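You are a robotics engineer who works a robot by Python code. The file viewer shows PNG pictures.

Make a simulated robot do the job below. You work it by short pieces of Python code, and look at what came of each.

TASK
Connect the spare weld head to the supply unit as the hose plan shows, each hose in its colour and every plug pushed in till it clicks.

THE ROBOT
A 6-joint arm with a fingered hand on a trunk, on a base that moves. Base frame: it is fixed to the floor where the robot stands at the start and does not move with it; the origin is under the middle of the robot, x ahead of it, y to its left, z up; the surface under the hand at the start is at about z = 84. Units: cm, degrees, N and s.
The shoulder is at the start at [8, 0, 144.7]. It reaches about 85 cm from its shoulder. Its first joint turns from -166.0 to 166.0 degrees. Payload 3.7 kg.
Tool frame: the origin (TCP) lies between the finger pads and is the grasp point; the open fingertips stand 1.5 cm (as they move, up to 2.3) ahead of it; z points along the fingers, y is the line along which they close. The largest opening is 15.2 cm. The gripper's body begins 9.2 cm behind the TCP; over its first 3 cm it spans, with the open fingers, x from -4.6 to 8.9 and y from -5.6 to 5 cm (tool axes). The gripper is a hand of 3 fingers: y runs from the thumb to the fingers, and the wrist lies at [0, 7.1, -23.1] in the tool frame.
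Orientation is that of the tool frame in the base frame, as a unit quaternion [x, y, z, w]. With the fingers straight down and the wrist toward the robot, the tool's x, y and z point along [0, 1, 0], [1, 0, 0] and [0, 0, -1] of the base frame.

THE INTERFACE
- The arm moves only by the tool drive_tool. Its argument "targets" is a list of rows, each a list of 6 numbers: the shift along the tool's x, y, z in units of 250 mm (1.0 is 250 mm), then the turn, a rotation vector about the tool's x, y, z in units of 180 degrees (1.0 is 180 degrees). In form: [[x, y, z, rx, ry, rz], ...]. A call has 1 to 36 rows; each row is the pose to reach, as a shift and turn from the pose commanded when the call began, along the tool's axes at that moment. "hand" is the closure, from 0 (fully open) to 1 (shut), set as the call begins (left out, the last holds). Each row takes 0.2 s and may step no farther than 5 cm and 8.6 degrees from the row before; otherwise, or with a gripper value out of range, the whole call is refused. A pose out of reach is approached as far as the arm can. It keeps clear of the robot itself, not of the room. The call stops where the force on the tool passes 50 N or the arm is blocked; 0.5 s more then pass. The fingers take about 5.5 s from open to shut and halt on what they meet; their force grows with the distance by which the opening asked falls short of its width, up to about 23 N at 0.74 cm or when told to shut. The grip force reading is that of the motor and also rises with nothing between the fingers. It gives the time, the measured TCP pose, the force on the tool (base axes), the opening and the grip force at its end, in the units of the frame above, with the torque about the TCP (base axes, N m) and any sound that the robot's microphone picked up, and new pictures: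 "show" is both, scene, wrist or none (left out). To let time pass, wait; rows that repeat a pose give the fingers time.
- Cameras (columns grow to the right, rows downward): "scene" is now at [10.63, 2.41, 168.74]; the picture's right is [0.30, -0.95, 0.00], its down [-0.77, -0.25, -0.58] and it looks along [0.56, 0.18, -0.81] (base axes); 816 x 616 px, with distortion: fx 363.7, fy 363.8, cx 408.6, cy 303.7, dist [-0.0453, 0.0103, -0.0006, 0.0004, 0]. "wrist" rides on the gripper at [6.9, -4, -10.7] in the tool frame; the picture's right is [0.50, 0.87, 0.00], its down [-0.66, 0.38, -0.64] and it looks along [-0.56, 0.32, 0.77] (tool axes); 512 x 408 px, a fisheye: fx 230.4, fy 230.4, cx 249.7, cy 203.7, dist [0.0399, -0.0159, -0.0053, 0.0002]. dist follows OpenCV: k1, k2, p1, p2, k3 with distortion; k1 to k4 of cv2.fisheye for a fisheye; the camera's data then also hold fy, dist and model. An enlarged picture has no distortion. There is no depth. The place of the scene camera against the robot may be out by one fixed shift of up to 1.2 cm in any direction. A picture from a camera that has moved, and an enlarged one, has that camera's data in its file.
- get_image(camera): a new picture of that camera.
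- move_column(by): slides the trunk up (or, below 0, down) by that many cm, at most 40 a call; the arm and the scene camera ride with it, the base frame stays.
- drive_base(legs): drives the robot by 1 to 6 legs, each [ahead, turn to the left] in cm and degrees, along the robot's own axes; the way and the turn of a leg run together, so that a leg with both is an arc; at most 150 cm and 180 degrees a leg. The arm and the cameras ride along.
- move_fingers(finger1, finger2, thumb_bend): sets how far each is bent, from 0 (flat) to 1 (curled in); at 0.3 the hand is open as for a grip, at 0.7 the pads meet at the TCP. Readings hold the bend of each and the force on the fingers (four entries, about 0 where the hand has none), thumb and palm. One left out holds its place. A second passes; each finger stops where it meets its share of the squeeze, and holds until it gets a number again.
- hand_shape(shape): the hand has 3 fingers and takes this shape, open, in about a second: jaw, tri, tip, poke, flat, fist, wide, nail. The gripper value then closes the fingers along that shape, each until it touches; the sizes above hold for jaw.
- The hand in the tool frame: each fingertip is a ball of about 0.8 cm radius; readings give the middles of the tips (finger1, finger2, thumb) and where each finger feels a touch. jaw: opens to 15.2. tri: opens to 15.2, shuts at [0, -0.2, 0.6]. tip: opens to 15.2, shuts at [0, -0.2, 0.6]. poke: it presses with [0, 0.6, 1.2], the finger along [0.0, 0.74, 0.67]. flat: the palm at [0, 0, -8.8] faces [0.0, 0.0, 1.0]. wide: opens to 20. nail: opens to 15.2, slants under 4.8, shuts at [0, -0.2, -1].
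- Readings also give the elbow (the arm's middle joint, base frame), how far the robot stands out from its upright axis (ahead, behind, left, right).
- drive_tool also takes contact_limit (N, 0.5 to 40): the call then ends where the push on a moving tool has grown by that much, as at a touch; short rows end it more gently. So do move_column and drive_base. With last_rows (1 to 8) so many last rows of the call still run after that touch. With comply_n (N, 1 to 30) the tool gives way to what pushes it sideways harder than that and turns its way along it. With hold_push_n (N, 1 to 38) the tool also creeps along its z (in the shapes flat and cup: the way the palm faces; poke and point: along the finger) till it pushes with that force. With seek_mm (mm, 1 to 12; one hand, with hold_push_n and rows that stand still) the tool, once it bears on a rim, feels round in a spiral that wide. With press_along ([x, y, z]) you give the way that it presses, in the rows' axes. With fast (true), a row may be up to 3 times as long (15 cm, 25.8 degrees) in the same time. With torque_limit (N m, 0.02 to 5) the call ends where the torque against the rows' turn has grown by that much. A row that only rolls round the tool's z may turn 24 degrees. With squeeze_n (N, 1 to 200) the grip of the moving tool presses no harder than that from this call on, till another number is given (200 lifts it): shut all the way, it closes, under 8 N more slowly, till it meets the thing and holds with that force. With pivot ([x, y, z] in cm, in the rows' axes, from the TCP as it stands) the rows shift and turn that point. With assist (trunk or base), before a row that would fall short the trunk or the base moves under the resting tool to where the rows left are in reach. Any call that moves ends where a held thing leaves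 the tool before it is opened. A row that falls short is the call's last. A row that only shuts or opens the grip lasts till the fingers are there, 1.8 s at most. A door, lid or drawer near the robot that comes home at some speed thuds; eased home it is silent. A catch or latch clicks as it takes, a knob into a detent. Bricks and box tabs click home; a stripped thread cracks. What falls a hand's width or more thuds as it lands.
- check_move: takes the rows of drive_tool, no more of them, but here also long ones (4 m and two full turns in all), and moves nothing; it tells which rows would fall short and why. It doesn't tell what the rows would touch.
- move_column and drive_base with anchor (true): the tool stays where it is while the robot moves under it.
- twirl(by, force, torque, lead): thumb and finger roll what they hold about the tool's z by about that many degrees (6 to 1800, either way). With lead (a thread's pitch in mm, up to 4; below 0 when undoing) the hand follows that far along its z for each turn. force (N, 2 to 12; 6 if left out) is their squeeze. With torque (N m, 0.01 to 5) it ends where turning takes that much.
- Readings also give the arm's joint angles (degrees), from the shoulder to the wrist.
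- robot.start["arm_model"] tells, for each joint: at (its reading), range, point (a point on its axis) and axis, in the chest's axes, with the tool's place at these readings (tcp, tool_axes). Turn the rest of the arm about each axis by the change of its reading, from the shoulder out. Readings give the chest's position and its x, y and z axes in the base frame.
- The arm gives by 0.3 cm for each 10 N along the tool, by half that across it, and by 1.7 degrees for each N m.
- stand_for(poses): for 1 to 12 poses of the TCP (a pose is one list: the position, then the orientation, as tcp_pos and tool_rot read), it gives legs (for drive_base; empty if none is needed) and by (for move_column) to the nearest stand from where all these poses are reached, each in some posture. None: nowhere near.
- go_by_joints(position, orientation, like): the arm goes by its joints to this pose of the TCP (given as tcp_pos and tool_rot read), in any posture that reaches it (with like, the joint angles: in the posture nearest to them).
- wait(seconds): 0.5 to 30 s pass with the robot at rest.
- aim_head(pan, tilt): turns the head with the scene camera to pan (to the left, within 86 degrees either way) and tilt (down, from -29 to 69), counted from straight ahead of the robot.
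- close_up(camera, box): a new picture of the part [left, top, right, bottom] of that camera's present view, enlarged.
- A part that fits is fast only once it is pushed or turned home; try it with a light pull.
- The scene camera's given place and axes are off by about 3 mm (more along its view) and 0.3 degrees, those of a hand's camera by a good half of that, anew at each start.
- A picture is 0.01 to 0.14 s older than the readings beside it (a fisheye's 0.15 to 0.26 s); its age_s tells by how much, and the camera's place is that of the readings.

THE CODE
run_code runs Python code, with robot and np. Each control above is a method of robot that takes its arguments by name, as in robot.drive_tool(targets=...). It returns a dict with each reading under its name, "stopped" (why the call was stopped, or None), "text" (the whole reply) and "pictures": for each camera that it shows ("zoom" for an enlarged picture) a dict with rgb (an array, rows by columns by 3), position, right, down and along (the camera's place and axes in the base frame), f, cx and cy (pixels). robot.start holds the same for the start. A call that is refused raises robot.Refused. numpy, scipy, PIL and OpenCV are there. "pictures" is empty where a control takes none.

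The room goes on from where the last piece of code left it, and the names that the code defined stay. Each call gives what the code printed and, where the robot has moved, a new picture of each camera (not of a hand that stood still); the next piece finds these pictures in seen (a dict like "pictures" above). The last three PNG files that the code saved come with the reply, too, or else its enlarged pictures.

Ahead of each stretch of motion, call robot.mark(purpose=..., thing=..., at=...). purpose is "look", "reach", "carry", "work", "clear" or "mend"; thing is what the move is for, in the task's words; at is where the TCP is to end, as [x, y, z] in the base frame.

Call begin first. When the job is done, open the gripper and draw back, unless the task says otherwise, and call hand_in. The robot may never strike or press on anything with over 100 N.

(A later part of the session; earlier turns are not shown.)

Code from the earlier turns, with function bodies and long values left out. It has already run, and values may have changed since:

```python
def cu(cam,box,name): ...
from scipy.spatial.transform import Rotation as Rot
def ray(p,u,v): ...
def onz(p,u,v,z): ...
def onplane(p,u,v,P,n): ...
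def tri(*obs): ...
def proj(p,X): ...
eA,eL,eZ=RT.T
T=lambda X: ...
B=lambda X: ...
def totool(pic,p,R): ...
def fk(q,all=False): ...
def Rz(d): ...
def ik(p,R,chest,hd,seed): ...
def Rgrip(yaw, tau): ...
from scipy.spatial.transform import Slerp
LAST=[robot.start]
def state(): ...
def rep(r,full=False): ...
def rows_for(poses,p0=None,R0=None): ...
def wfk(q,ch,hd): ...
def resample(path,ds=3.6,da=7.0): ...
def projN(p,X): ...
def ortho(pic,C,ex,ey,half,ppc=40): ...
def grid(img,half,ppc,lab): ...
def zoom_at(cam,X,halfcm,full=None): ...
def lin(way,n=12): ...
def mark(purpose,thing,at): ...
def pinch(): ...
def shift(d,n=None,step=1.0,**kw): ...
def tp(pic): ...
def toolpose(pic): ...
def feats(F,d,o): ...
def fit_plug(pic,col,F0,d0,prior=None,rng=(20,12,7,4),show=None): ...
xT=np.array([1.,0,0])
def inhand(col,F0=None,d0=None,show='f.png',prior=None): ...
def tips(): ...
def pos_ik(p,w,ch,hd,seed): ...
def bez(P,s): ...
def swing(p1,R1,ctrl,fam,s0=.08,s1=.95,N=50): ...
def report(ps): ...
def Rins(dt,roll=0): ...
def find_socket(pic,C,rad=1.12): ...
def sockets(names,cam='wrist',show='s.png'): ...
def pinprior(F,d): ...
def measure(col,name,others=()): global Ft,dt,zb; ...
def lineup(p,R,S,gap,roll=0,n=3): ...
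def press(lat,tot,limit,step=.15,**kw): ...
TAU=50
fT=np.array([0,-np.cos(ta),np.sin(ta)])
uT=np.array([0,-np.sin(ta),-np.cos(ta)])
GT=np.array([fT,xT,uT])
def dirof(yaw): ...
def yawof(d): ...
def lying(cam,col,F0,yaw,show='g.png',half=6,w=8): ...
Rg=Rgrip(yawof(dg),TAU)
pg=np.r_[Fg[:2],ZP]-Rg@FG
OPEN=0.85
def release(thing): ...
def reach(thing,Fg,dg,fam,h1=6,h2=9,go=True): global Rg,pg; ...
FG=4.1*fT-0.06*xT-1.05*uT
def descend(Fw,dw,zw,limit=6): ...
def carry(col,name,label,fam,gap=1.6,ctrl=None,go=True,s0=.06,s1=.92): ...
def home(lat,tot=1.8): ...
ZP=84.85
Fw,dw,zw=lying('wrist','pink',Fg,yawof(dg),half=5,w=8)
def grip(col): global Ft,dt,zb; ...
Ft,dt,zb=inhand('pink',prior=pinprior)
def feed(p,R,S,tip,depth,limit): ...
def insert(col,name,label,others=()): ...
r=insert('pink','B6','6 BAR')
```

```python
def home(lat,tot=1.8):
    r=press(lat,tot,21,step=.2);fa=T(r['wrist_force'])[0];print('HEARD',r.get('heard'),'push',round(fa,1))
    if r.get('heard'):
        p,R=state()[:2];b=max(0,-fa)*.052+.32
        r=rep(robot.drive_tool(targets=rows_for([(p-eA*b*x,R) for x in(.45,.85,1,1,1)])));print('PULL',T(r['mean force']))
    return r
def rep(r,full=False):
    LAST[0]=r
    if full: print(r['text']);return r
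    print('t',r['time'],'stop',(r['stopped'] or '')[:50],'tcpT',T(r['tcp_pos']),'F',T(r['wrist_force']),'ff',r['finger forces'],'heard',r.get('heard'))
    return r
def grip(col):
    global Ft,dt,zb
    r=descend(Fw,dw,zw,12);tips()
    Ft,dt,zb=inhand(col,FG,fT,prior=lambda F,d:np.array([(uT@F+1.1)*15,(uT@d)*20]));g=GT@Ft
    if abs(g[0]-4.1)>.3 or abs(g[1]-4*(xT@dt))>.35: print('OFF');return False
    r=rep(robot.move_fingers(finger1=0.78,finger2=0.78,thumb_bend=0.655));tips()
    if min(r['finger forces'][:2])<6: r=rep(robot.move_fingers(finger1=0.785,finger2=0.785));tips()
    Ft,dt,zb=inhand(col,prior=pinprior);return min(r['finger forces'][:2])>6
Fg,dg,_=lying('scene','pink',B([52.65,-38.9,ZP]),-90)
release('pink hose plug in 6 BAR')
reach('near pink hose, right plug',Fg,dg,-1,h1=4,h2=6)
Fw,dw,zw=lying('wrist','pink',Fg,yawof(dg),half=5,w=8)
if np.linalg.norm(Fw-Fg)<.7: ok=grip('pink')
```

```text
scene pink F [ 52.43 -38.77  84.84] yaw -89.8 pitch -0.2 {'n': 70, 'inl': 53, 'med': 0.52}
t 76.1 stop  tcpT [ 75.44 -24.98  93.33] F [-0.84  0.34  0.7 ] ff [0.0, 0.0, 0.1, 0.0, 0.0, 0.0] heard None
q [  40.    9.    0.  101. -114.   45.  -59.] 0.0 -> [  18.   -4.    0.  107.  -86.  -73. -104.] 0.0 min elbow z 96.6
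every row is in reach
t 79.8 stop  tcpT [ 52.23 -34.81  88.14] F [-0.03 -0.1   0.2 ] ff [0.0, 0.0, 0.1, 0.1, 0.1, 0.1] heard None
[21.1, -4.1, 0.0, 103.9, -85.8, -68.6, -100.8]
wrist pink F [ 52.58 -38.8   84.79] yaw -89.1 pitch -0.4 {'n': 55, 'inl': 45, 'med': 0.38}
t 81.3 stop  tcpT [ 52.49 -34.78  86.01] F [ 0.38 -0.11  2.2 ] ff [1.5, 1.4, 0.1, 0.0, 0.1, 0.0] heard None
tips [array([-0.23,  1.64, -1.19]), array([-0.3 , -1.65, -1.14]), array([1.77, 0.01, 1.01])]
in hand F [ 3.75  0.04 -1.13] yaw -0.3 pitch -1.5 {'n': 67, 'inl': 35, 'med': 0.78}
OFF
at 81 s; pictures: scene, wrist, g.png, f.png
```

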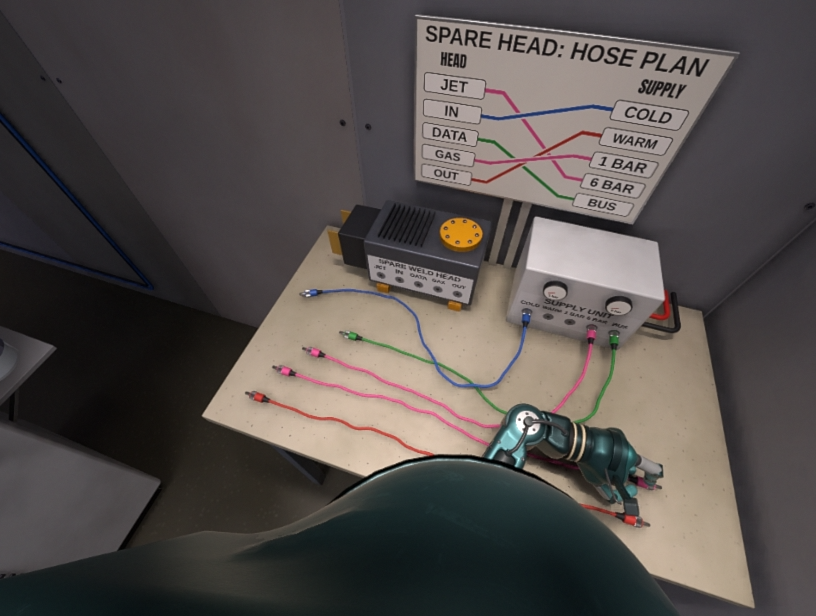

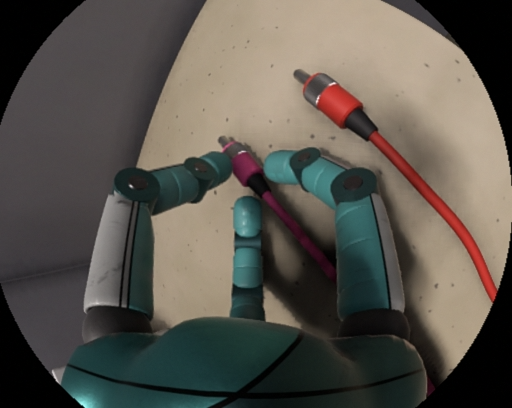

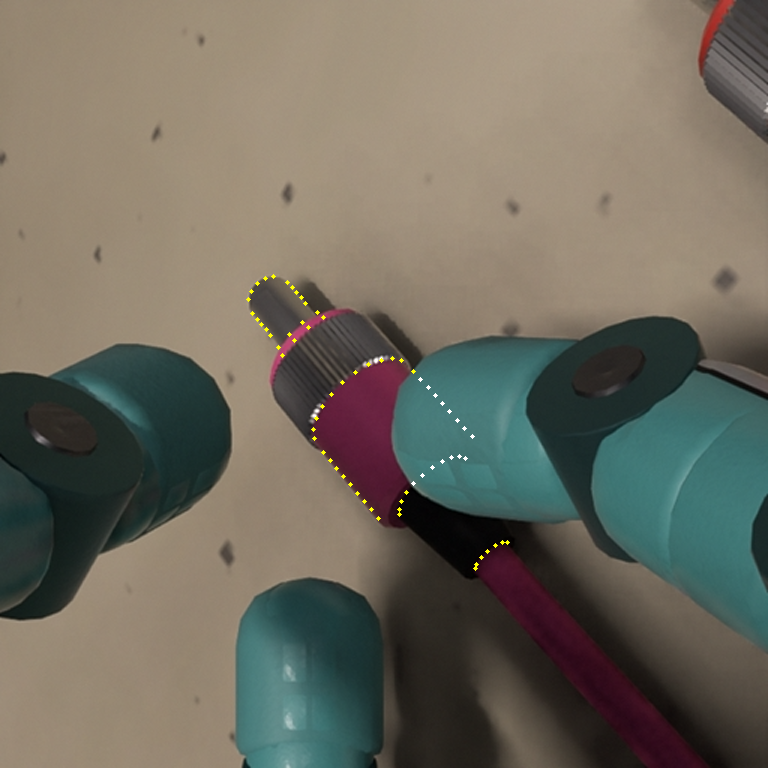

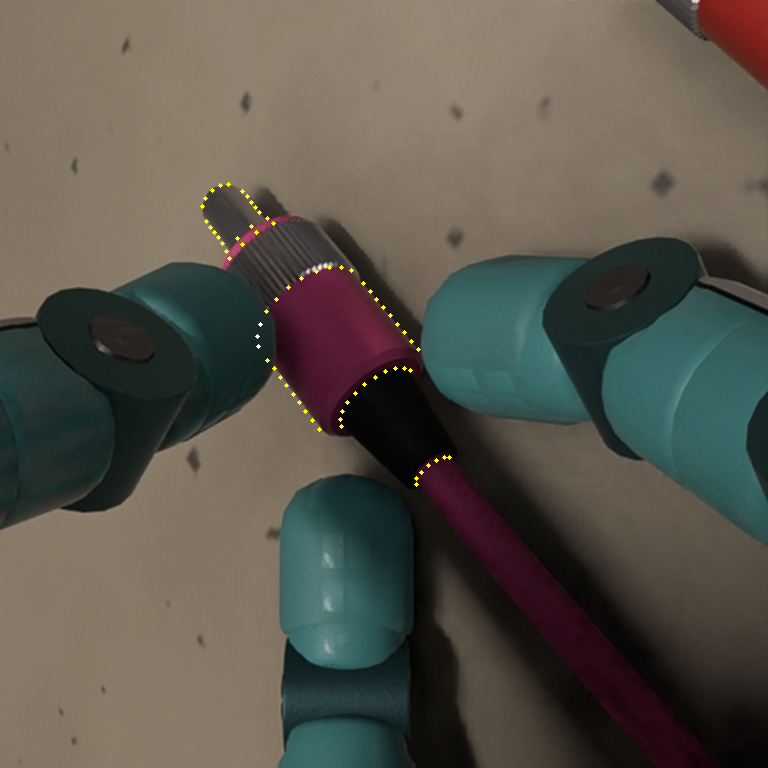

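```python
def pinchit(col):
    global Ft,dt,zb
    r=rep(robot.move_fingers(finger1=0.78,finger2=0.78,thumb_bend=0.655));tips()
    if min(r['finger forces'][:2])<6: r=rep(robot.move_fingers(finger1=0.785,finger2=0.785));tips()
    Ft,dt,zb=inhand(col,prior=pinprior);return min(r['finger forces'][:2])>6 and dt@fT>.99
def grip(col):
    global Ft,dt,zb
    r=descend(Fw,dw,zw,12);tips()
    Ft,dt,zb=inhand(col,FG,fT,prior=lambda F,d:np.array([(uT@F+1.1)*15,(uT@d)*20]));g=GT@Ft
    if not 3.65<g[0]<4.3 or abs(g[1]-4*(xT@dt))>.35: print('OFF');return False
    return pinchit(col)
if pinchit('pink'):
    r=carry('pink','B1','1 BAR',-1,ctrl=lambda p,p1:[p+eZ*11+eL*1,p1-eA*12+eZ*5-eL*2]);tips()
    p,R,S,tip=measure('pink','B1')
```

```text
t 82.2 stop  tcpT [ 52.42 -34.73  85.87] F [-0.73  0.    0.  ] ff [3.5, 3.7, 0.1, 0.1, 0.1, 0.0] heard None
tips [array([-0.15,  0.93, -0.71]), array([-0.12, -1.  , -0.77]), array([ 1.69, -0.04,  0.89])]
t 83.1 stop  tcpT [ 52.42 -34.75  85.88] F [0.32 0.01 0.1 ] ff [7.7, 7.8, 0.0, 0.0, 0.0, 0.0] heard None
tips [array([-0.04,  0.93, -0.58]), array([-0.1 , -0.95, -0.73]), array([ 1.69, -0.04,  0.89])]
in hand F [ 3.95 -0.07 -1.07] yaw -0.7 pitch -1.8 {'n': 52, 'inl': 34, 'med': 0.37}
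q [ 20.  -4.   0. 103. -87. -69. -99.] 0.0 -> [  40.   -2.    0.  109. -107.   42.  -67.] 0.0 min elbow z 96.6
every row is in reach
t 87.7 stop  tcpT [ 73.49 -20.35  91.14] F [0.12 0.07 0.  ] ff [7.6, 7.8, 0.1, 0.1, 0.0, 0.1] heard None
[35.8, 0.5, 0.0, 103.3, -105.5, 37.1, -69.4]
tips [array([-0.04,  0.93, -0.58]), array([-0.1 , -0.95, -0.73]), array([ 1.69, -0.04,  0.89])]
in hand F [ 3.95 -0.02 -0.96] yaw 0.0 pitch -0.4 {'n': 50, 'inl': 39, 'med': 0.47}
wrist B1 [ 80.25 -20.56  90.23] r 1.086 q 1.00
socket [ 80.59 -20.38  89.95] tip [ 78.68 -20.42  90.28] to go [ 1.91  0.04 -0.32] dir [57.28 -0.23  1.45]
at 88 s; pictures: scene, wrist, f.png, s.png
```

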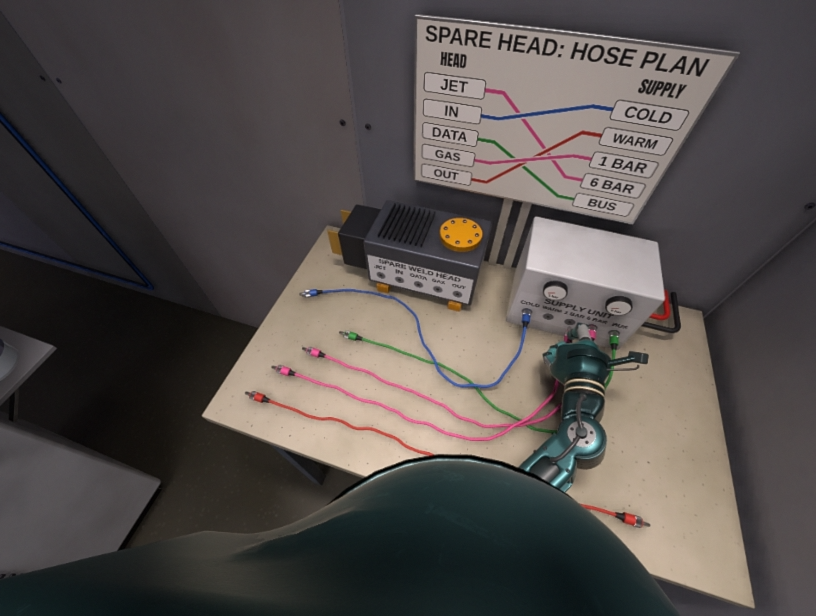

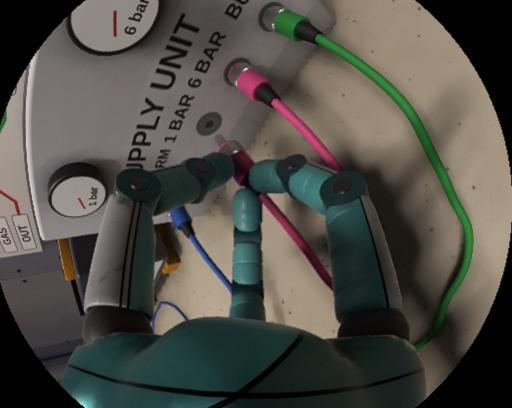

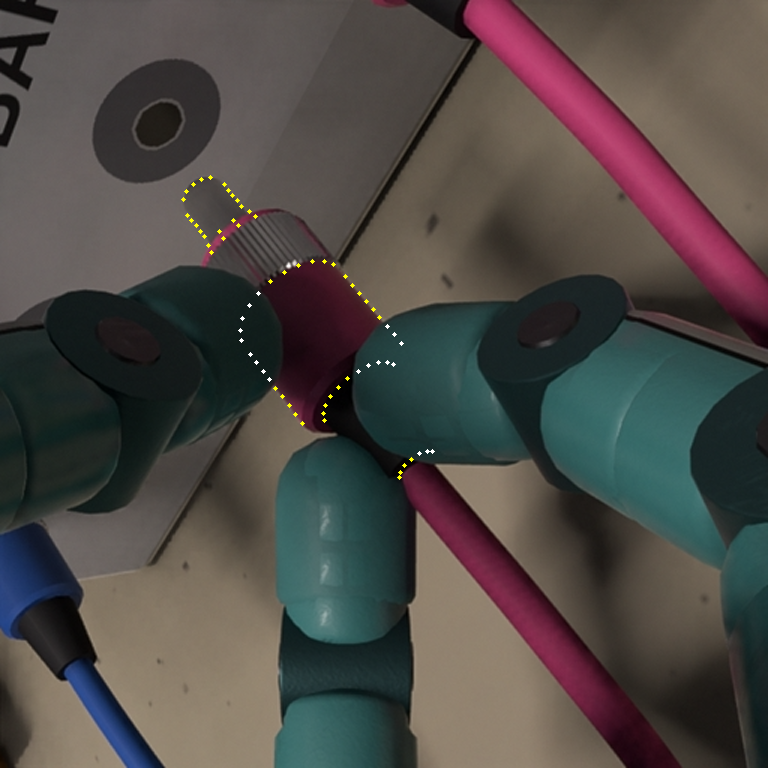

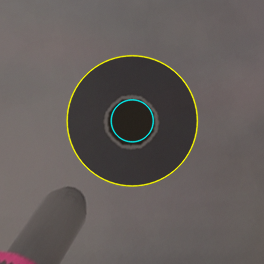

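```python
r=insert('pink','B1','1 BAR')
```

```text
in hand F [ 3.94 -0.02 -0.95] yaw 0.1 pitch -0.4 {'n': 50, 'inl': 41, 'med': 0.48}
wrist B1 [ 80.25 -20.56  90.23] r 1.086 q 1.00
socket [ 80.59 -20.38  89.95] tip [ 78.68 -20.42  90.28] to go [ 1.91  0.05 -0.33] dir [57.28 -0.28  1.48]
t 89.8 stop stopped in row 8: the force on the tool changed by tcpT [ 75.43 -20.5   90.89] F [2.57 0.62 0.2 ] ff [7.5, 7.6, 0.1, 0.0, 0.0, 0.0] heard None
in hand F [ 3.94 -0.02 -0.92] yaw -0.0 pitch -0.4 {'n': 43, 'inl': 31, 'med': 0.48}
wrist B1 [ 80.25 -20.51  89.95] r 1.120 q 0.73
socket [ 80.2  -20.54  90.01] tip [ 80.79 -20.5   89.94] to go [-0.59 -0.04  0.06] dir [57.3 -0.3  0.6]
t 92.0 stop  tcpT [ 76.42 -20.5   90.8 ] F [-12.32  -0.52   0.  ] ff [11.7, 10.3, 0.1, 0.1, 0.0, 0.0] heard snap
HEARD snap push -12.3
t 93.0 stop  tcpT [ 76.21 -20.46  90.82] F [ 3.72 -0.44  1.6 ] ff [8.8, 8.0, 0.0, 0.0, 0.0, 0.1] heard None
PULL [ 2.46 -0.47  0.68]
in hand F [ 3.99 -0.   -0.92] yaw 0.3 pitch 0.3 {'n': 35, 'inl': 27, 'med': 0.31}
wrist B1 [ 80.25 -20.38  89.94] r 1.136 q 0.60
socket [ 80.07 -20.5   90.14] tip [ 81.54 -20.43  90.02] to go [-1.48 -0.08  0.12] dir [57.28 -0.62  1.28]
at 93 s; pictures: scene, wrist, f.png, s.png
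```

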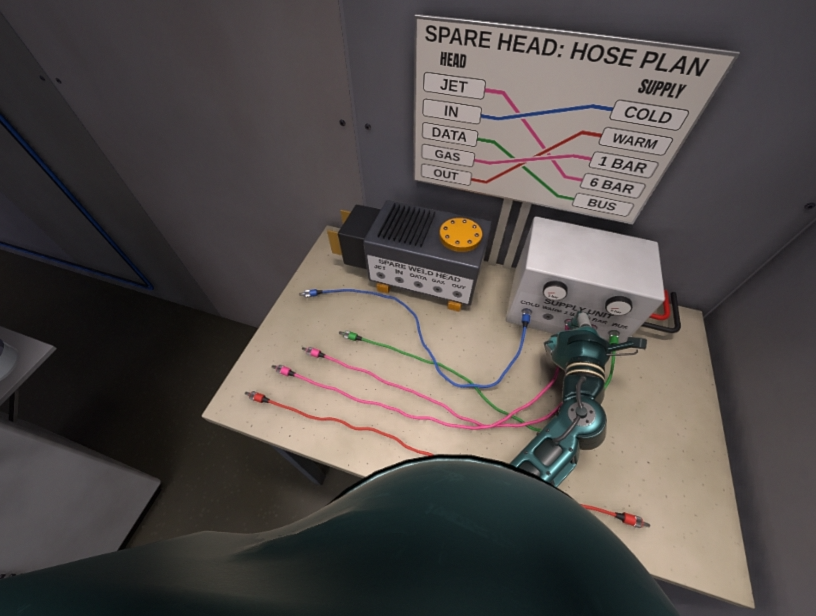

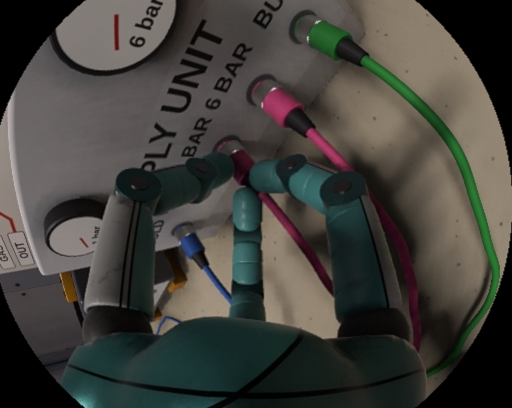

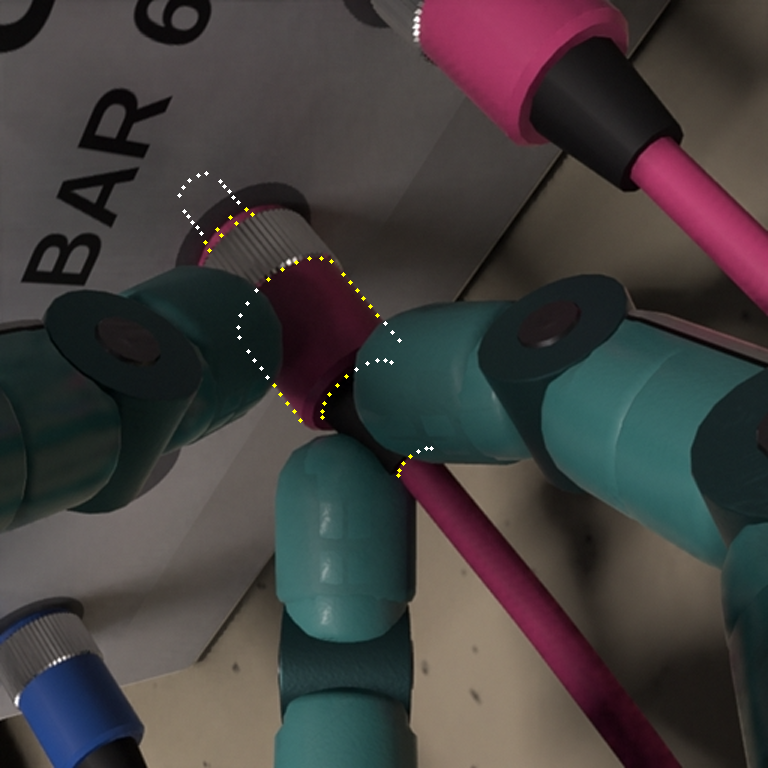

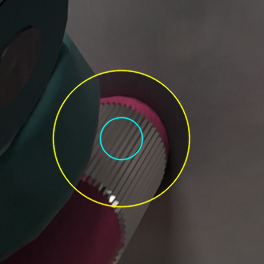

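```python
Fg,dg,_=lying('scene','red',B([45.65,-36.5,ZP]),-90)
release('pink hose plug in 1 BAR')
ok=False
if reach('red hose, right plug',Fg,dg,-1,h1=4,h2=6):
    Fw,dw,zw=lying('wrist','red',Fg,yawof(dg),half=5,w=8)
    if np.linalg.norm(Fw-Fg)<.7: ok=grip('red')
print(ok)
```

```text
scene red F [ 45.66 -36.39  84.85] yaw -90.4 pitch -0.3 {'n': 70, 'inl': 49, 'med': 0.54}
t 94.4 stop  tcpT [ 75.34 -20.42  93.66] F [-0.27  1.22  0.2 ] ff [0.0, 0.1, 0.0, 0.0, 0.0, 0.0] heard None
q [  34.    4.    0.  107. -116.   38.  -57.] 0.0 -> [  16.  -15.    0.  117.  -86.  -74. -103.] 0.0 min elbow z 96.8
would fall short: row 7, 8, 9, 10, 11, 12, 13, 14, 15, 16 (row 7: the arm would meet the robot's body; short by 1.0 cm and 3.0 degrees; another posture of the arm reaches the last pose; with assist the robot looks for a place from which the rows are in reach)
[ 74.41 -20.54  94.48] wrist [ 51.74 -19.51 102.8 ] cam [ 68.03 -27.09 104.17] yaw -2 pitch 3 roll 1
[ 72.58 -20.92  95.04] wrist [ 49.63 -17.58 101.86] cam [ 64.98 -26.69 104.35] yaw -8 pitch 7 roll 1
[ 70.46 -21.42  95.32] wrist [ 47.69 -15.61 100.95] cam [ 61.83 -26.29 104.22] yaw -14 pitch 9 roll 0
[ 68.15 -22.01  95.4 ] wrist [ 45.97 -13.68 100.18] cam [ 58.7  -25.86 103.97] yaw -21 pitch 12 roll -0
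[ 65.7  -22.68  95.35] wrist [ 44.52 -11.85  99.61] cam [ 55.65 -25.43 103.65] yaw -27 pitch 13 roll -1
[ 63.15 -23.42  95.16] wrist [ 43.34 -10.2   99.23] cam [ 52.75 -25.01 103.33] yaw -34 pitch 13 roll -2
[ 60.58 -24.21  94.86] wrist [42.45 -8.79 99.04] cam [ 50.05 -24.64 103.  ] yaw -41 pitch 13 roll -2
[ 58.07 -25.04  94.46] wrist [41.9  -7.67 99.  ] cam [ 47.61 -24.36 102.68] yaw -48 pitch 12 roll -2
[ 55.68 -25.89  93.98] wrist [41.69 -6.86 99.07] cam [ 45.47 -24.16 102.36] yaw -55 pitch 11 roll -2
[ 53.49 -26.75  93.42] wrist [41.85 -6.37 99.19] cam [ 43.67 -24.07 102.03] yaw -61 pitch 9 roll -2
[ 51.51 -27.6   92.81] wrist [42.37 -6.21 99.34] cam [ 42.2  -24.07 101.67] yaw -68 pitch 7 roll -2
[ 49.78 -28.45  92.15] wrist [43.2  -6.38 99.48] cam [ 41.06 -24.18 101.27] yaw -74 pitch 5 roll -2
[ 48.27 -29.3   91.41] wrist [44.33 -6.9  99.57] cam [ 40.22 -24.4  100.82] yaw -81 pitch 3 roll -1
[ 47.   -30.21  90.56] wrist [45.72 -7.81 99.54] cam [ 39.7  -24.77 100.29] yaw -87 pitch 1 roll -1
[ 45.91 -31.4   89.33] wrist [46.07 -9.14 98.74] cam [ 39.05 -25.73  99.24] yaw -90 pitch 0 roll -0
[ 45.63 -32.29  88.3 ] wrist [ 45.79 -10.03  97.71] cam [ 38.77 -26.62  98.21] yaw -90 pitch 0 roll -0
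would fall short: row 7, 8, 9, 10, 11, 12, 13, 14, 15, 16 (row 7: the arm would meet the robot's body; short by 1.0 cm and 3.0 degrees; another posture of the arm reaches the last pose; with assist the robot looks for a place from which the rows are in reach)
fingertips at the last pose, as now bent (base frame): [[51.1, -18.9, 87.2], [54.4, -17.9, 87.2], [53.3, -20.3, 89.4]]
False
at 94 s; pictures: scene, wrist, g.png
```

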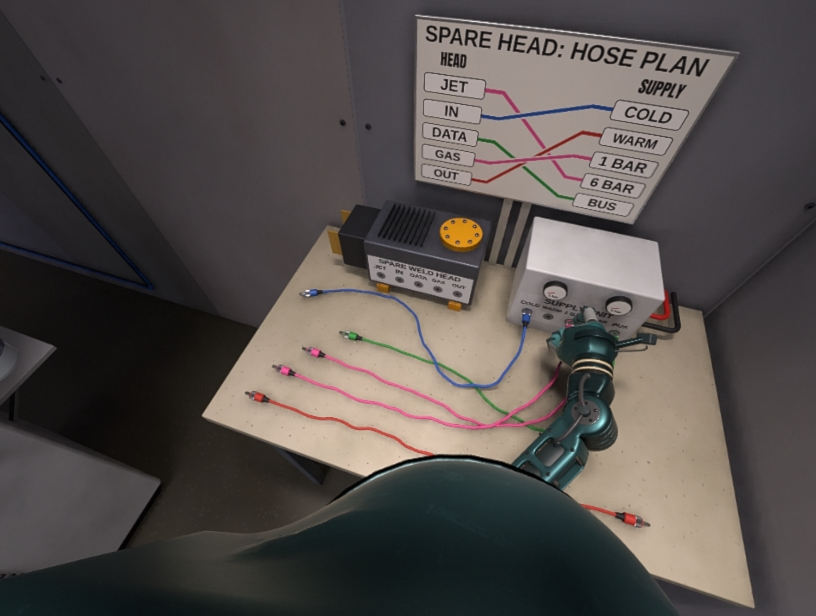

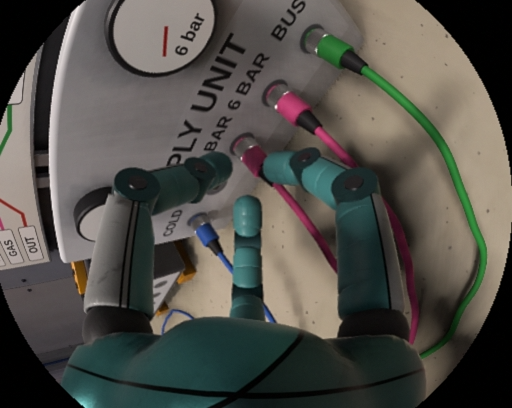

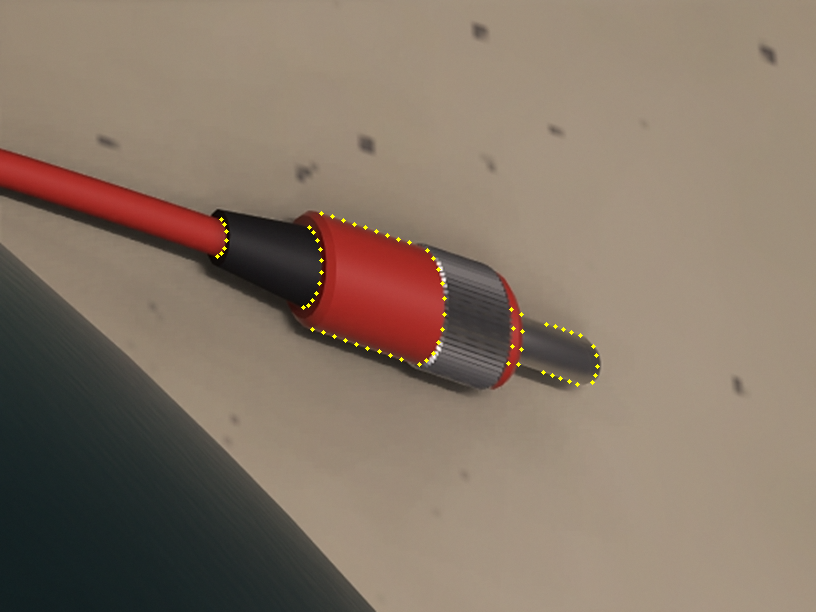

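```python
def reach(thing,Fg,dg,fam,h1=6,h2=9,go=True,ctrl=None,s1=.9):
    global Rg,pg
    Rg=Rgrip(yawof(dg),TAU);pg=np.r_[Fg[:2],ZP]-Rg@FG;p,R=state()[:2];ph=pg+eZ*2.4
    ps=resample(swing(ph,Rg,ctrl(p,ph) if ctrl else [p-eA*2+eZ*h1,ph+eZ*h2-dg*5],fam,s0=.04,s1=s1))
    c=robot.check_move(targets=rows_for(ps))['text'];print(c.split('\n')[0])
    if not go or not c.startswith('every'): report(ps);return None
    mark('reach',thing,pg);r=rep(robot.drive_tool(targets=rows_for(ps),hand=OPEN));print(r['joint angles']);return r
ok=False
if reach('red hose, right plug',Fg,dg,-1,ctrl=lambda p,ph:[p-eA*4-eL*7+eZ*4,ph+eA*7-eL*2+eZ*6]):
    Fw,dw,zw=lying('wrist','red',Fg,yawof(dg),half=5,w=8)
    if np.linalg.norm(Fw-Fg)<.7: ok=grip('red')
print(ok)
```

```text
q [  35.    4.    0.  106. -115.   39.  -58.] 0.0 -> [  20.  -11.    0.  114.  -85.  -71. -104.] 0.0 min elbow z 96.8
every row is in reach
t 96.1 stop  tcpT [ 66.3  -27.63  95.47] F [ 0.29 -0.08  0.1 ] ff [0.0, 0.0, 0.0, 0.0, 0.1, 0.0] heard None
[32.9, -10.9, 0.0, 114.6, -118.1, 1.4, -60.7]
Traceback (most recent call last):
  File "code48", line 10, in <module>
    Fw,dw,zw=lying('wrist','red',Fg,yawof(dg),half=5,w=8)
             ~~~~~^^^^^^^^^^^^^^^^^^^^^^^^^^^^^^^^^^^^^^^
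  File "code31", line 9, in lying
    d0=dirof(yaw);z=zoom_at(cam,F0-1.5*d0,half)
                    ~~~~~~~^^^^^^^^^^^^^^^^^^^^
  File "code13", line 14, in zoom_at
    return robot.close_up(camera=cam,box=[int(round(b)) for b in box])['pictures']['zoom']
           ~~~~~~~~~~~~~~^^^^^^^^^^^^^^^^^^^^^^^^^^^^^^^^^^^^^^^^^^^^^
Refused: 519 is not a number from 0 to 512
at 96 s; pictures: scene, wrist
```

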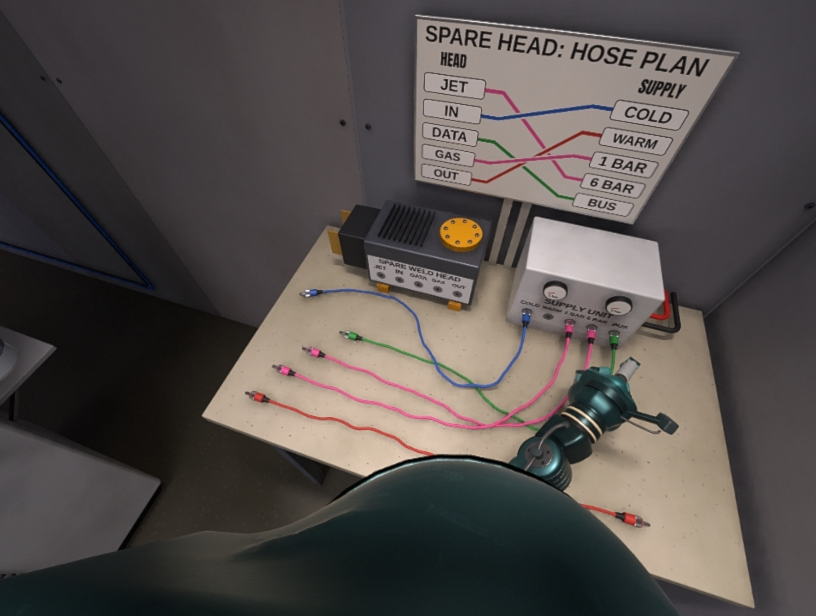

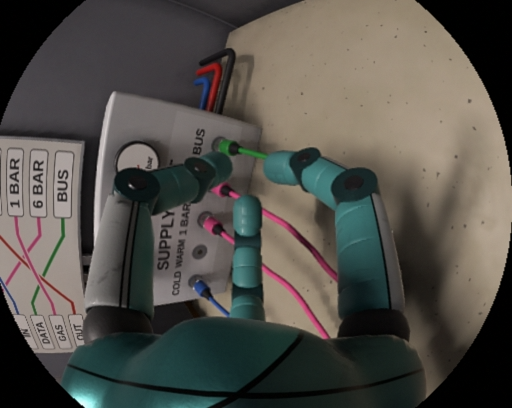

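```python
print(LAST[0]['text'])
```

```text
time: 96.1
tcp_pos: [71.35, -8.28, 95.47]
tool_rot: [-0.513, 0.681, -0.412, 0.321]
wrist_force: [0.3, 0.0, 0.1]
ft_torque: [0.0, -0.02, -0.03]
finger_gap: 2.16
gripper_force: 0.1
shape: jaw
bend: [0.64, 0.64, 0.65]
finger forces: [0.0, 0.0, 0.0, 0.0, 0.1, 0.0]
fingertips: [[1.67, 0.98, 0.61], [-1.76, 1.0, 0.62], [0.05, -1.92, 0.65]]
joint angles: [32.9, -10.9, 0.0, 114.6, -118.1, 1.4, -60.7]
elbow: [23.48, 5.73, 96.95]
out of reach, approached as far as the arm can: row 6 (row 6: the arm can't take that pose from this posture; short by 0.9 cm and 3.0 degrees)
joints allow a turn about the tool's z of: [0.0, 0.0]
trunk travel left (down, up): [-67.0, 17.0]
robot x, y, heading: [18.54, 2.77, 16.1]
stands out: [50.5, 26.8, 30.4, 30.4]
chest position: [18.6, 2.61, 131.07]
chest axes: [[0.9617, 0.2741, 0.0], [-0.2741, 0.9617, 0.0], [0.0, 0.0, 1.0]]
head pan, tilt: [17.6, 54.2]
at 96 s; pictures: none, as the robot has not moved
```

```python
def swing(p1,R1,ctrl,fam,s0=.08,s1=.95,N=50):
    p,R,q,ch,hd=state();hd=np.degrees(np.arctan2(LAST[0]['chest axes'][0][1],LAST[0]['chest axes'][0][0]))
    P=[p]+list(ctrl)+[p1];ss=np.linspace(0,1,N+1)
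    if abs(q[5])<12: s0=0
    s0=ss[np.argmin(abs(ss-s0))];s1=ss[np.argmin(abs(ss-s1))]
    qa,ea=ik(bez(P,s0),R,ch,hd,q) if s0>0 else (q,0)
    c=[ik(bez(P,s1),R1,ch,hd,[0,20,0,80,95*fam,j,85*fam]) for j in(25,-60)]
    qb,eb=min(c,key=lambda t:t[1]+(5 if t[0][4]*fam<0 else 0))
    path=[];qs=[];qq=qa
    for s in ss:
        x=bez(P,s)
        if s<=s0: path.append((x,R))
        elif s>=s1: path.append((x,R1))
        else:
            u=(s-s0)/(s1-s0);u=.5*u+.5*u*u*(3-2*u);qq=pos_ik(x,qa[4:]+(qb[4:]-qa[4:])*u,ch,hd,qq);path.append((x,wfk(qq,ch,hd)[1]));qs.append(qq)
    print('q',np.round(qa),round(ea,2),'->',np.round(qb),round(eb,2),'min elbow z %.1f'%min(wfk(k,ch,hd)[2][3][2] for k in qs),'min j2 %.0f'%min(k[1] for k in qs))
    return path
p,R=state()[:2]
print(robot.check_move(targets=[[0]*6])['text'],[p+R@np.array(t) for t in LAST[0]['fingertips']])
ok=False
if reach('red hose, right plug',Fg,dg,-1,ctrl=lambda p,ph:[p-eA*6-eL*4,ph+eA*5-eL*1.5+eZ*5],s1=.88) and 'out of reach' not in LAST[0]['text']:
    Fw,dw,zw=lying('wrist','red',Fg,yawof(dg),half=5,w=8)
    if np.linalg.norm(Fw-Fg)<.7: ok=grip('red')
print(ok)
```

```text
every row is in reach
fingertips at the last pose, as now bent (base frame): [[71.1, -9.9, 94.2], [72.0, -6.7, 94.2], [72.9, -8.7, 96.8]] [array([71. , -9.9, 94.3]), array([71.92, -6.59, 94.32]), array([72.73, -8.74, 96.88])]
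q [  33.  -11.    0.  115. -118.    1.  -61.] 0 -> [  20.  -12.    0.  115.  -85.  -71. -104.] 0.0 min elbow z 96.9 min j2 -16
every row is in reach
t 98.8 stop  tcpT [ 45.75 -32.23  88.18] F [-0.65  0.29 -0.6 ] ff [0.0, 0.0, 0.0, 0.0, 0.0, 0.0] heard None
[20.7, -15.6, 0.0, 114.0, -87.0, -69.6, -99.1]
wrist red F [ 45.86 -36.31  84.83] yaw -90.5 pitch -0.2 {'n': 55, 'inl': 52, 'med': 0.25}
t 100.5 stop  tcpT [ 45.89 -32.21  86.02] F [0.01 1.14 1.6 ] ff [1.4, 1.5, 0.0, 0.1, 0.0, 0.0] heard None
tips [array([-0.16,  1.67, -1.14]), array([-0.17, -1.76, -1.16]), array([1.73, 0.05, 1.05])]
in hand F [ 3.84  0.02 -1.12] yaw -0.7 pitch -1.0 {'n': 66, 'inl': 55, 'med': 0.23}
t 101.6 stop  tcpT [ 45.79 -32.33  85.99] F [0.39 0.62 0.  ] ff [3.7, 3.6, 0.0, 0.0, 0.1, 0.1] heard None
tips [array([-0.11,  1.01, -0.77]), array([-0.09, -1.05, -0.73]), array([1.7 , 0.05, 0.94])]
t 102.5 stop  tcpT [ 45.79 -32.33  85.99] F [-0.22 -0.04  0.  ] ff [7.7, 7.6, 0.0, 0.0, 0.1, 0.0] heard None
tips [array([-0.12,  0.99, -0.71]), array([-0.09, -0.9 , -0.57]), array([1.7 , 0.05, 0.94])]
in hand F [ 4.01 -0.01 -1.13] yaw 0.2 pitch -1.5 {'n': 52, 'inl': 51, 'med': 0.41}
True
at 103 s; pictures: scene, wrist, g.png, f.png
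```

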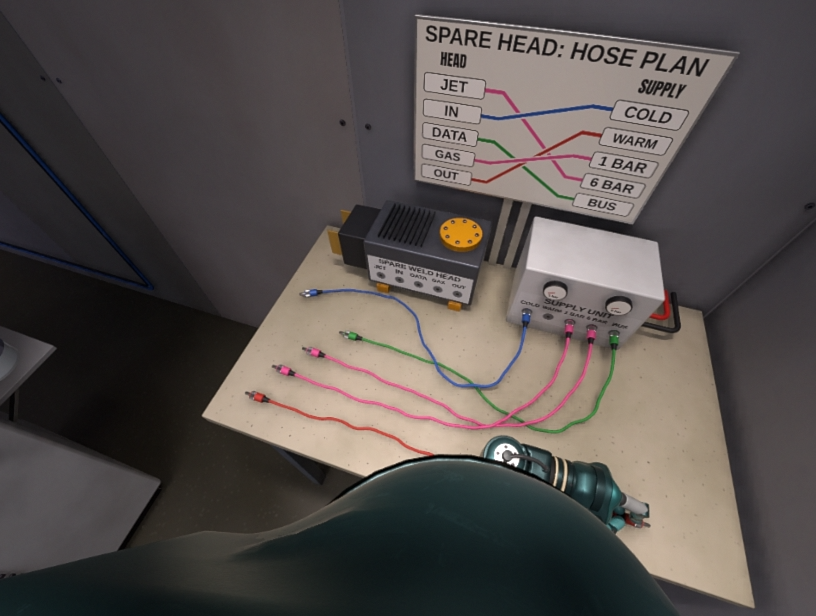

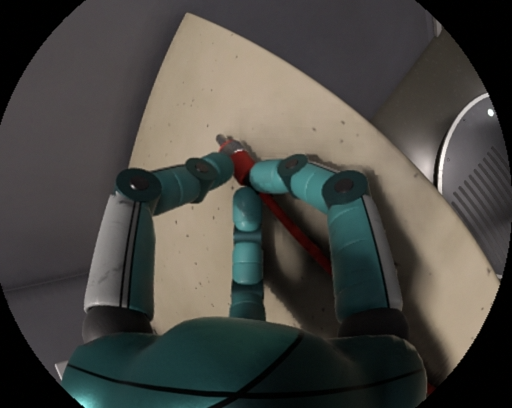

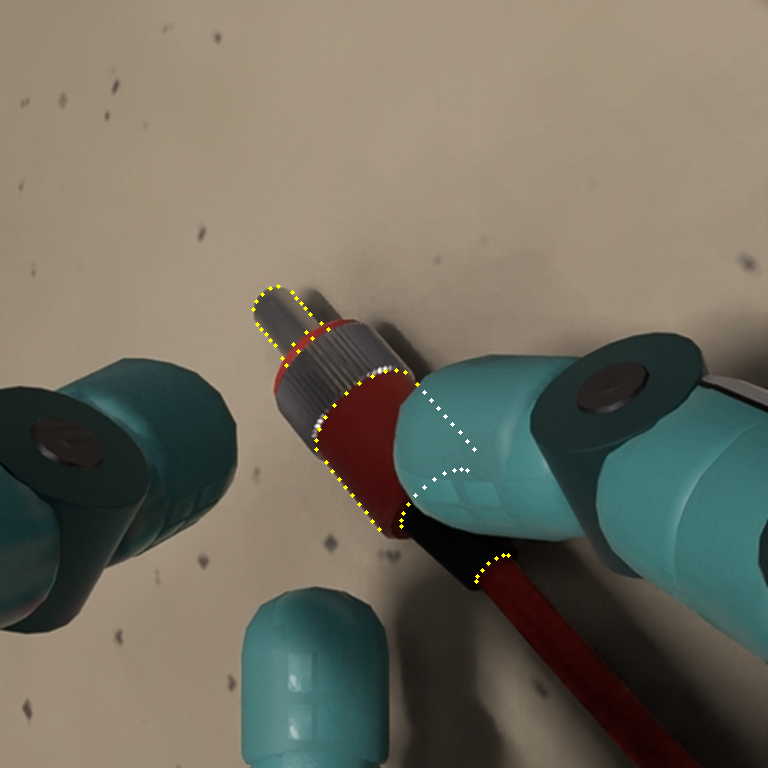

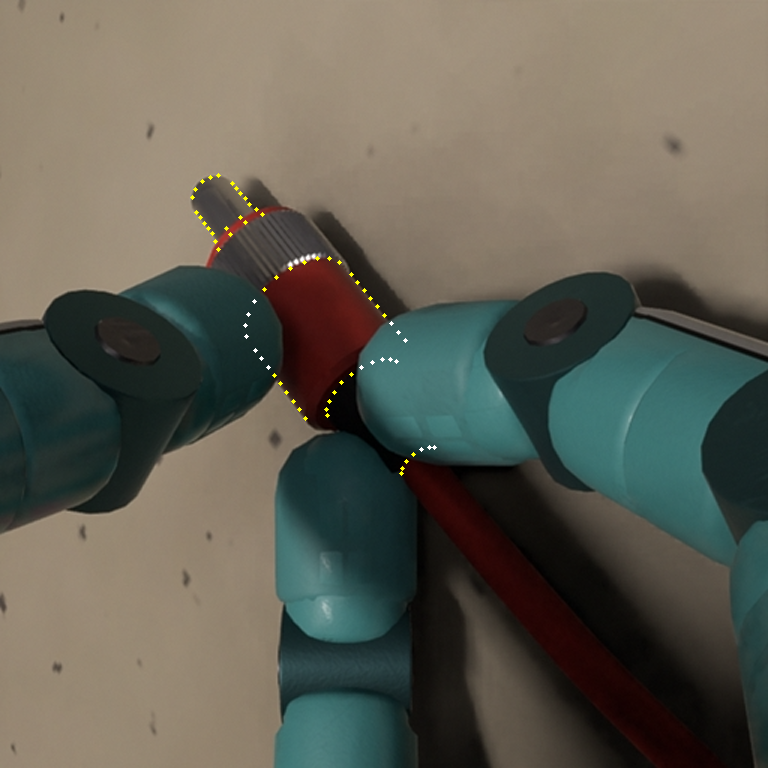

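```python
r=carry('red','WARM','WARM',-1,ctrl=lambda p,p1:[p+eZ*11+eA*7,p1-eA*10+eZ*6-eL*4],s0=.14,s1=.94)
if r and 'out of reach' not in r['text']:
    tips();p,R,S,tip=measure('red','WARM')
elif r: print(r['text'])
```

```text
q [  17.  -10.    0.  113.  -87.  -74. -103.] 0.0 -> [  32.   -5.    0.  112. -112.   35.  -63.] 0.0 min elbow z 96.8 min j2 -23
would fall short: row 10, 11, 12, 13, 14, 15, 16, 17, 18, 19, 20, 21, 22 (row 10: the arm would meet the robot's body; short by 1.5 cm and 6.0 degrees; another posture of the arm reaches the last pose; with assist the robot looks for a place from which the rows are in reach)
[ 46.51 -32.29  87.06] wrist [ 46.86 -10.    96.38] cam [ 39.72 -26.53  96.97] yaw -91 pitch 0 roll 0
[ 47.93 -32.    88.89] wrist [48.28 -9.71 98.22] cam [ 41.14 -26.24  98.8 ] yaw -91 pitch 0 roll 0
[ 49.35 -31.49  90.4 ] wrist [48.95 -9.09 99.47] cam [ 42.28 -25.81 100.16] yaw -89 pitch 1 roll -1
[ 50.49 -30.96  91.41] wrist [47.97 -8.4  99.71] cam [ 42.71 -25.6  100.8 ] yaw -84 pitch 3 roll -2
[ 51.56 -30.38  92.21] wrist [46.95 -7.89 99.75] cam [ 43.16 -25.44 101.3 ] yaw -80 pitch 5 roll -3
[ 52.61 -29.75  92.89] wrist [45.93 -7.55 99.7 ] cam [ 43.68 -25.31 101.72] yaw -75 pitch 7 roll -3
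[ 53.67 -29.07  93.46] wrist [44.96 -7.38 99.6 ] cam [ 44.27 -25.22 102.08] yaw -69 pitch 8 roll -3
[ 54.75 -28.34  93.94] wrist [44.07 -7.38 99.49] cam [ 44.96 -25.14 102.4 ] yaw -64 pitch 10 roll -3
[ 55.86 -27.55  94.34] wrist [43.28 -7.54 99.39] cam [ 45.76 -25.08 102.67] yaw -59 pitch 11 roll -3
[ 57.03 -26.7   94.66] wrist [42.63 -7.85 99.33] cam [ 46.7  -25.03 102.91] yaw -54 pitch 12 roll -2
[ 58.23 -25.79  94.89] wrist [42.15 -8.31 99.3 ] cam [ 47.79 -24.99 103.12] yaw -48 pitch 12 roll -2
[ 59.48 -24.85  95.02] wrist [41.85 -8.89 99.33] cam [ 49.02 -24.94 103.28] yaw -43 pitch 13 roll -2
[ 60.77 -23.87  95.07] wrist [41.76 -9.6  99.42] cam [ 50.42 -24.89 103.39] yaw -37 pitch 13 roll -1
[ 62.1  -22.87  95.01] wrist [ 41.89 -10.42  99.56] cam [ 51.98 -24.83 103.45] yaw -32 pitch 12 roll -1
[ 63.45 -21.87  94.86] wrist [ 42.26 -11.33  99.75] cam [ 53.69 -24.75 103.46] yaw -27 pitch 11 roll -0
[ 64.82 -20.88  94.6 ] wrist [ 42.87 -12.32  99.98] cam [ 55.56 -24.65 103.41] yaw -21 pitch 10 roll 0
[ 66.23 -19.9   94.25] wrist [ 43.75 -13.36 100.24] cam [ 57.58 -24.51 103.27] yaw -16 pitch 9 roll 0
[ 67.69 -18.94  93.78] wrist [ 44.92 -14.43 100.51] cam [ 59.76 -24.32 103.04] yaw -11 pitch 7 roll 1
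[ 69.23 -18.    93.18] wrist [ 46.42 -15.49 100.76] cam [ 62.14 -24.09 102.68] yaw -6 pitch 5 roll 1
[ 70.94 -17.05  92.4 ] wrist [ 48.33 -16.53 100.92] cam [ 64.78 -23.79 102.1 ] yaw -1 pitch 2 roll 0
[ 72.55 -16.28  91.54] wrist [ 50.06 -16.34 100.36] cam [ 66.69 -23.2  101.3 ] yaw 0 pitch 1 roll 0
[ 73.31 -15.96  91.09] wrist [ 50.82 -16.02  99.92] cam [ 67.45 -22.88 100.86] yaw 0 pitch 1 roll 0
would fall short: row 10, 11, 12, 13, 14, 15, 16, 17, 18, 19, 20, 21, 22 (row 10: the arm would meet the robot's body; short by 1.5 cm and 6.0 degrees; another posture of the arm reaches the last pose; with assist the robot looks for a place from which the rows are in reach)
fingertips at the last pose, as now bent (base frame): [[75.0, 3.9, 90.5], [74.5, 5.8, 90.6], [76.4, 5.4, 92.1]]
at 103 s; pictures: scene, wrist
```

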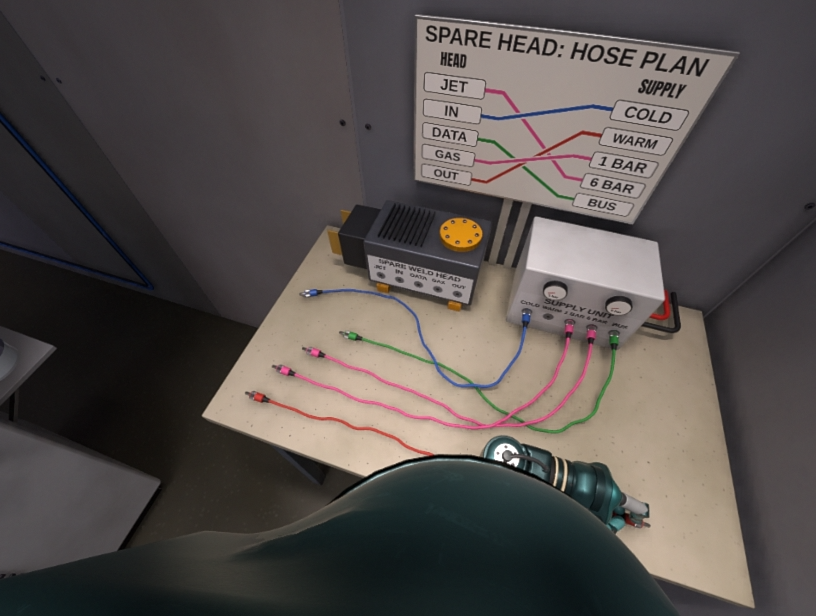

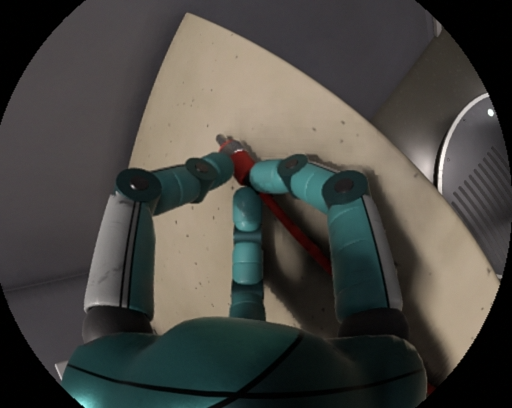

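```python
r=carry('red','WARM','WARM',-1,ctrl=lambda p,p1:[p+eZ*12+eA*13-eL*1,p1-eA*5+eZ*7-eL*6],s0=.14,s1=.94)
if r and 'out of reach' not in r['text']:
    tips();p,R,S,tip=measure('red','WARM')
elif r: print(r['text'])
```

```text
q [  16.   -7.    0.  110.  -86.  -75. -104.] 0.0 -> [  32.   -3.    0.  110. -113.   35.  -62.] 0.0 min elbow z 96.8 min j2 -16
every row is in reach
t 107.5 stop  tcpT [ 73.3  -15.83  91.17] F [-0.48  0.14 -0.3 ] ff [7.7, 7.6, 0.0, 0.0, 0.0, 0.0] heard None
[28.6, -3.4, 0.0, 108.2, -112.2, 31.7, -63.5]
tips [array([-0.12,  0.99, -0.71]), array([-0.09, -0.9 , -0.57]), array([1.7 , 0.05, 0.94])]
in hand F [ 4.01  0.05 -1.04] yaw 1.0 pitch -0.7 {'n': 48, 'inl': 44, 'med': 0.46}
wrist WARM [ 80.25 -15.63  89.85] r 1.108 q 0.99
socket [ 80.33 -15.59  89.78] tip [ 78.63 -15.73  90.3 ] to go [ 1.7   0.15 -0.52] dir [57.29 -0.53  0.75]
at 108 s; pictures: scene, wrist, f.png, s.png
```

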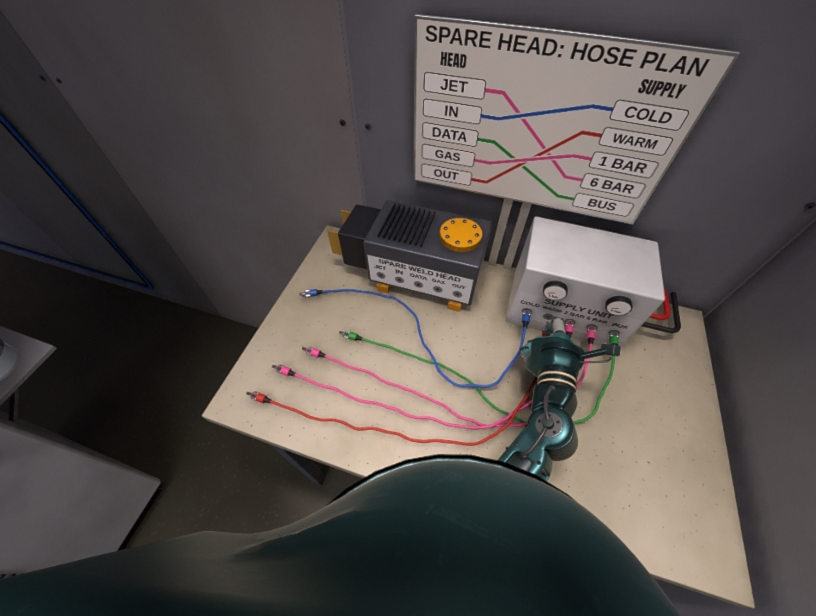

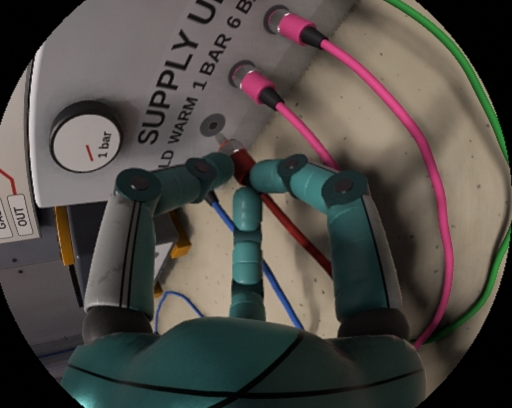

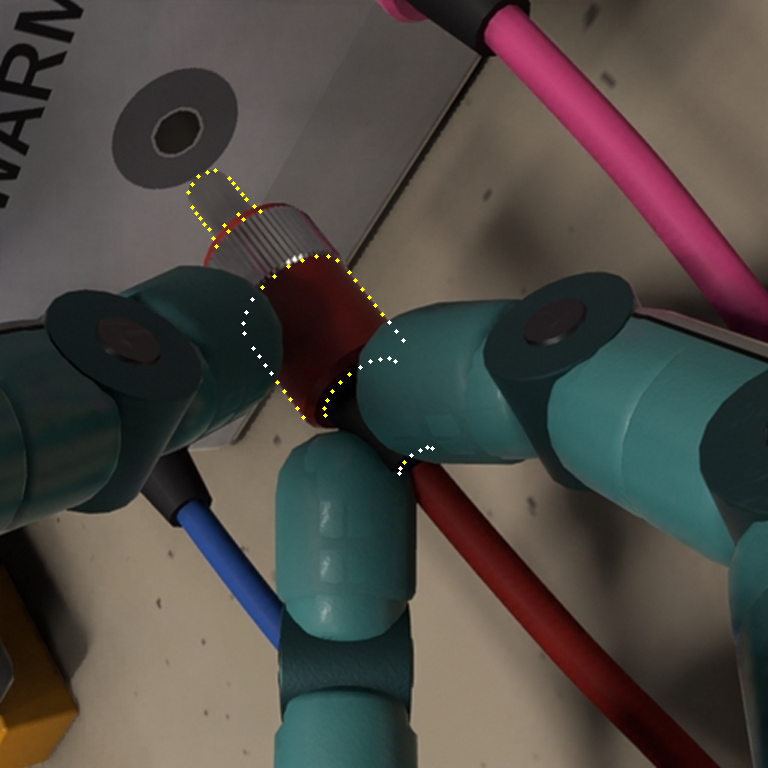

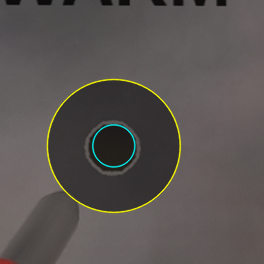

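```python
r=insert('red','WARM','WARM')
S4=robot.get_image(camera='scene')['pictures']['scene']
zl=cu('scene',[235,265,435,415],'zl')
```

```text
in hand F [ 4.01  0.05 -1.03] yaw 1.1 pitch -0.6 {'n': 49, 'inl': 45, 'med': 0.45}
wrist WARM [ 80.25 -15.63  89.85] r 1.108 q 0.99
socket [ 80.33 -15.58  89.77] tip [ 78.63 -15.74  90.31] to go [ 1.7   0.15 -0.53] dir [57.29 -0.61  0.84]
t 109.6 stop stopped in row 8: the force on the tool changed by tcpT [ 75.   -15.72  90.5 ] F [-3.38  0.55  0.4 ] ff [8.4, 8.0, 0.0, 0.0, 0.0, 0.0] heard None
in hand F [ 3.99  0.03 -1.08] yaw 0.8 pitch -0.7 {'n': 52, 'inl': 45, 'med': 0.38}
wrist WARM [ 80.25 -15.77  89.98] r 1.129 q 0.93
socket [ 80.11 -15.86  90.11] tip [ 80.17 -15.67  89.63] to go [-0.06 -0.19  0.48] dir [57.3   0.37  0.15]
NOT PRESSED
at 110 s; pictures: scene, wrist, f.png, s.png, zl.png
```

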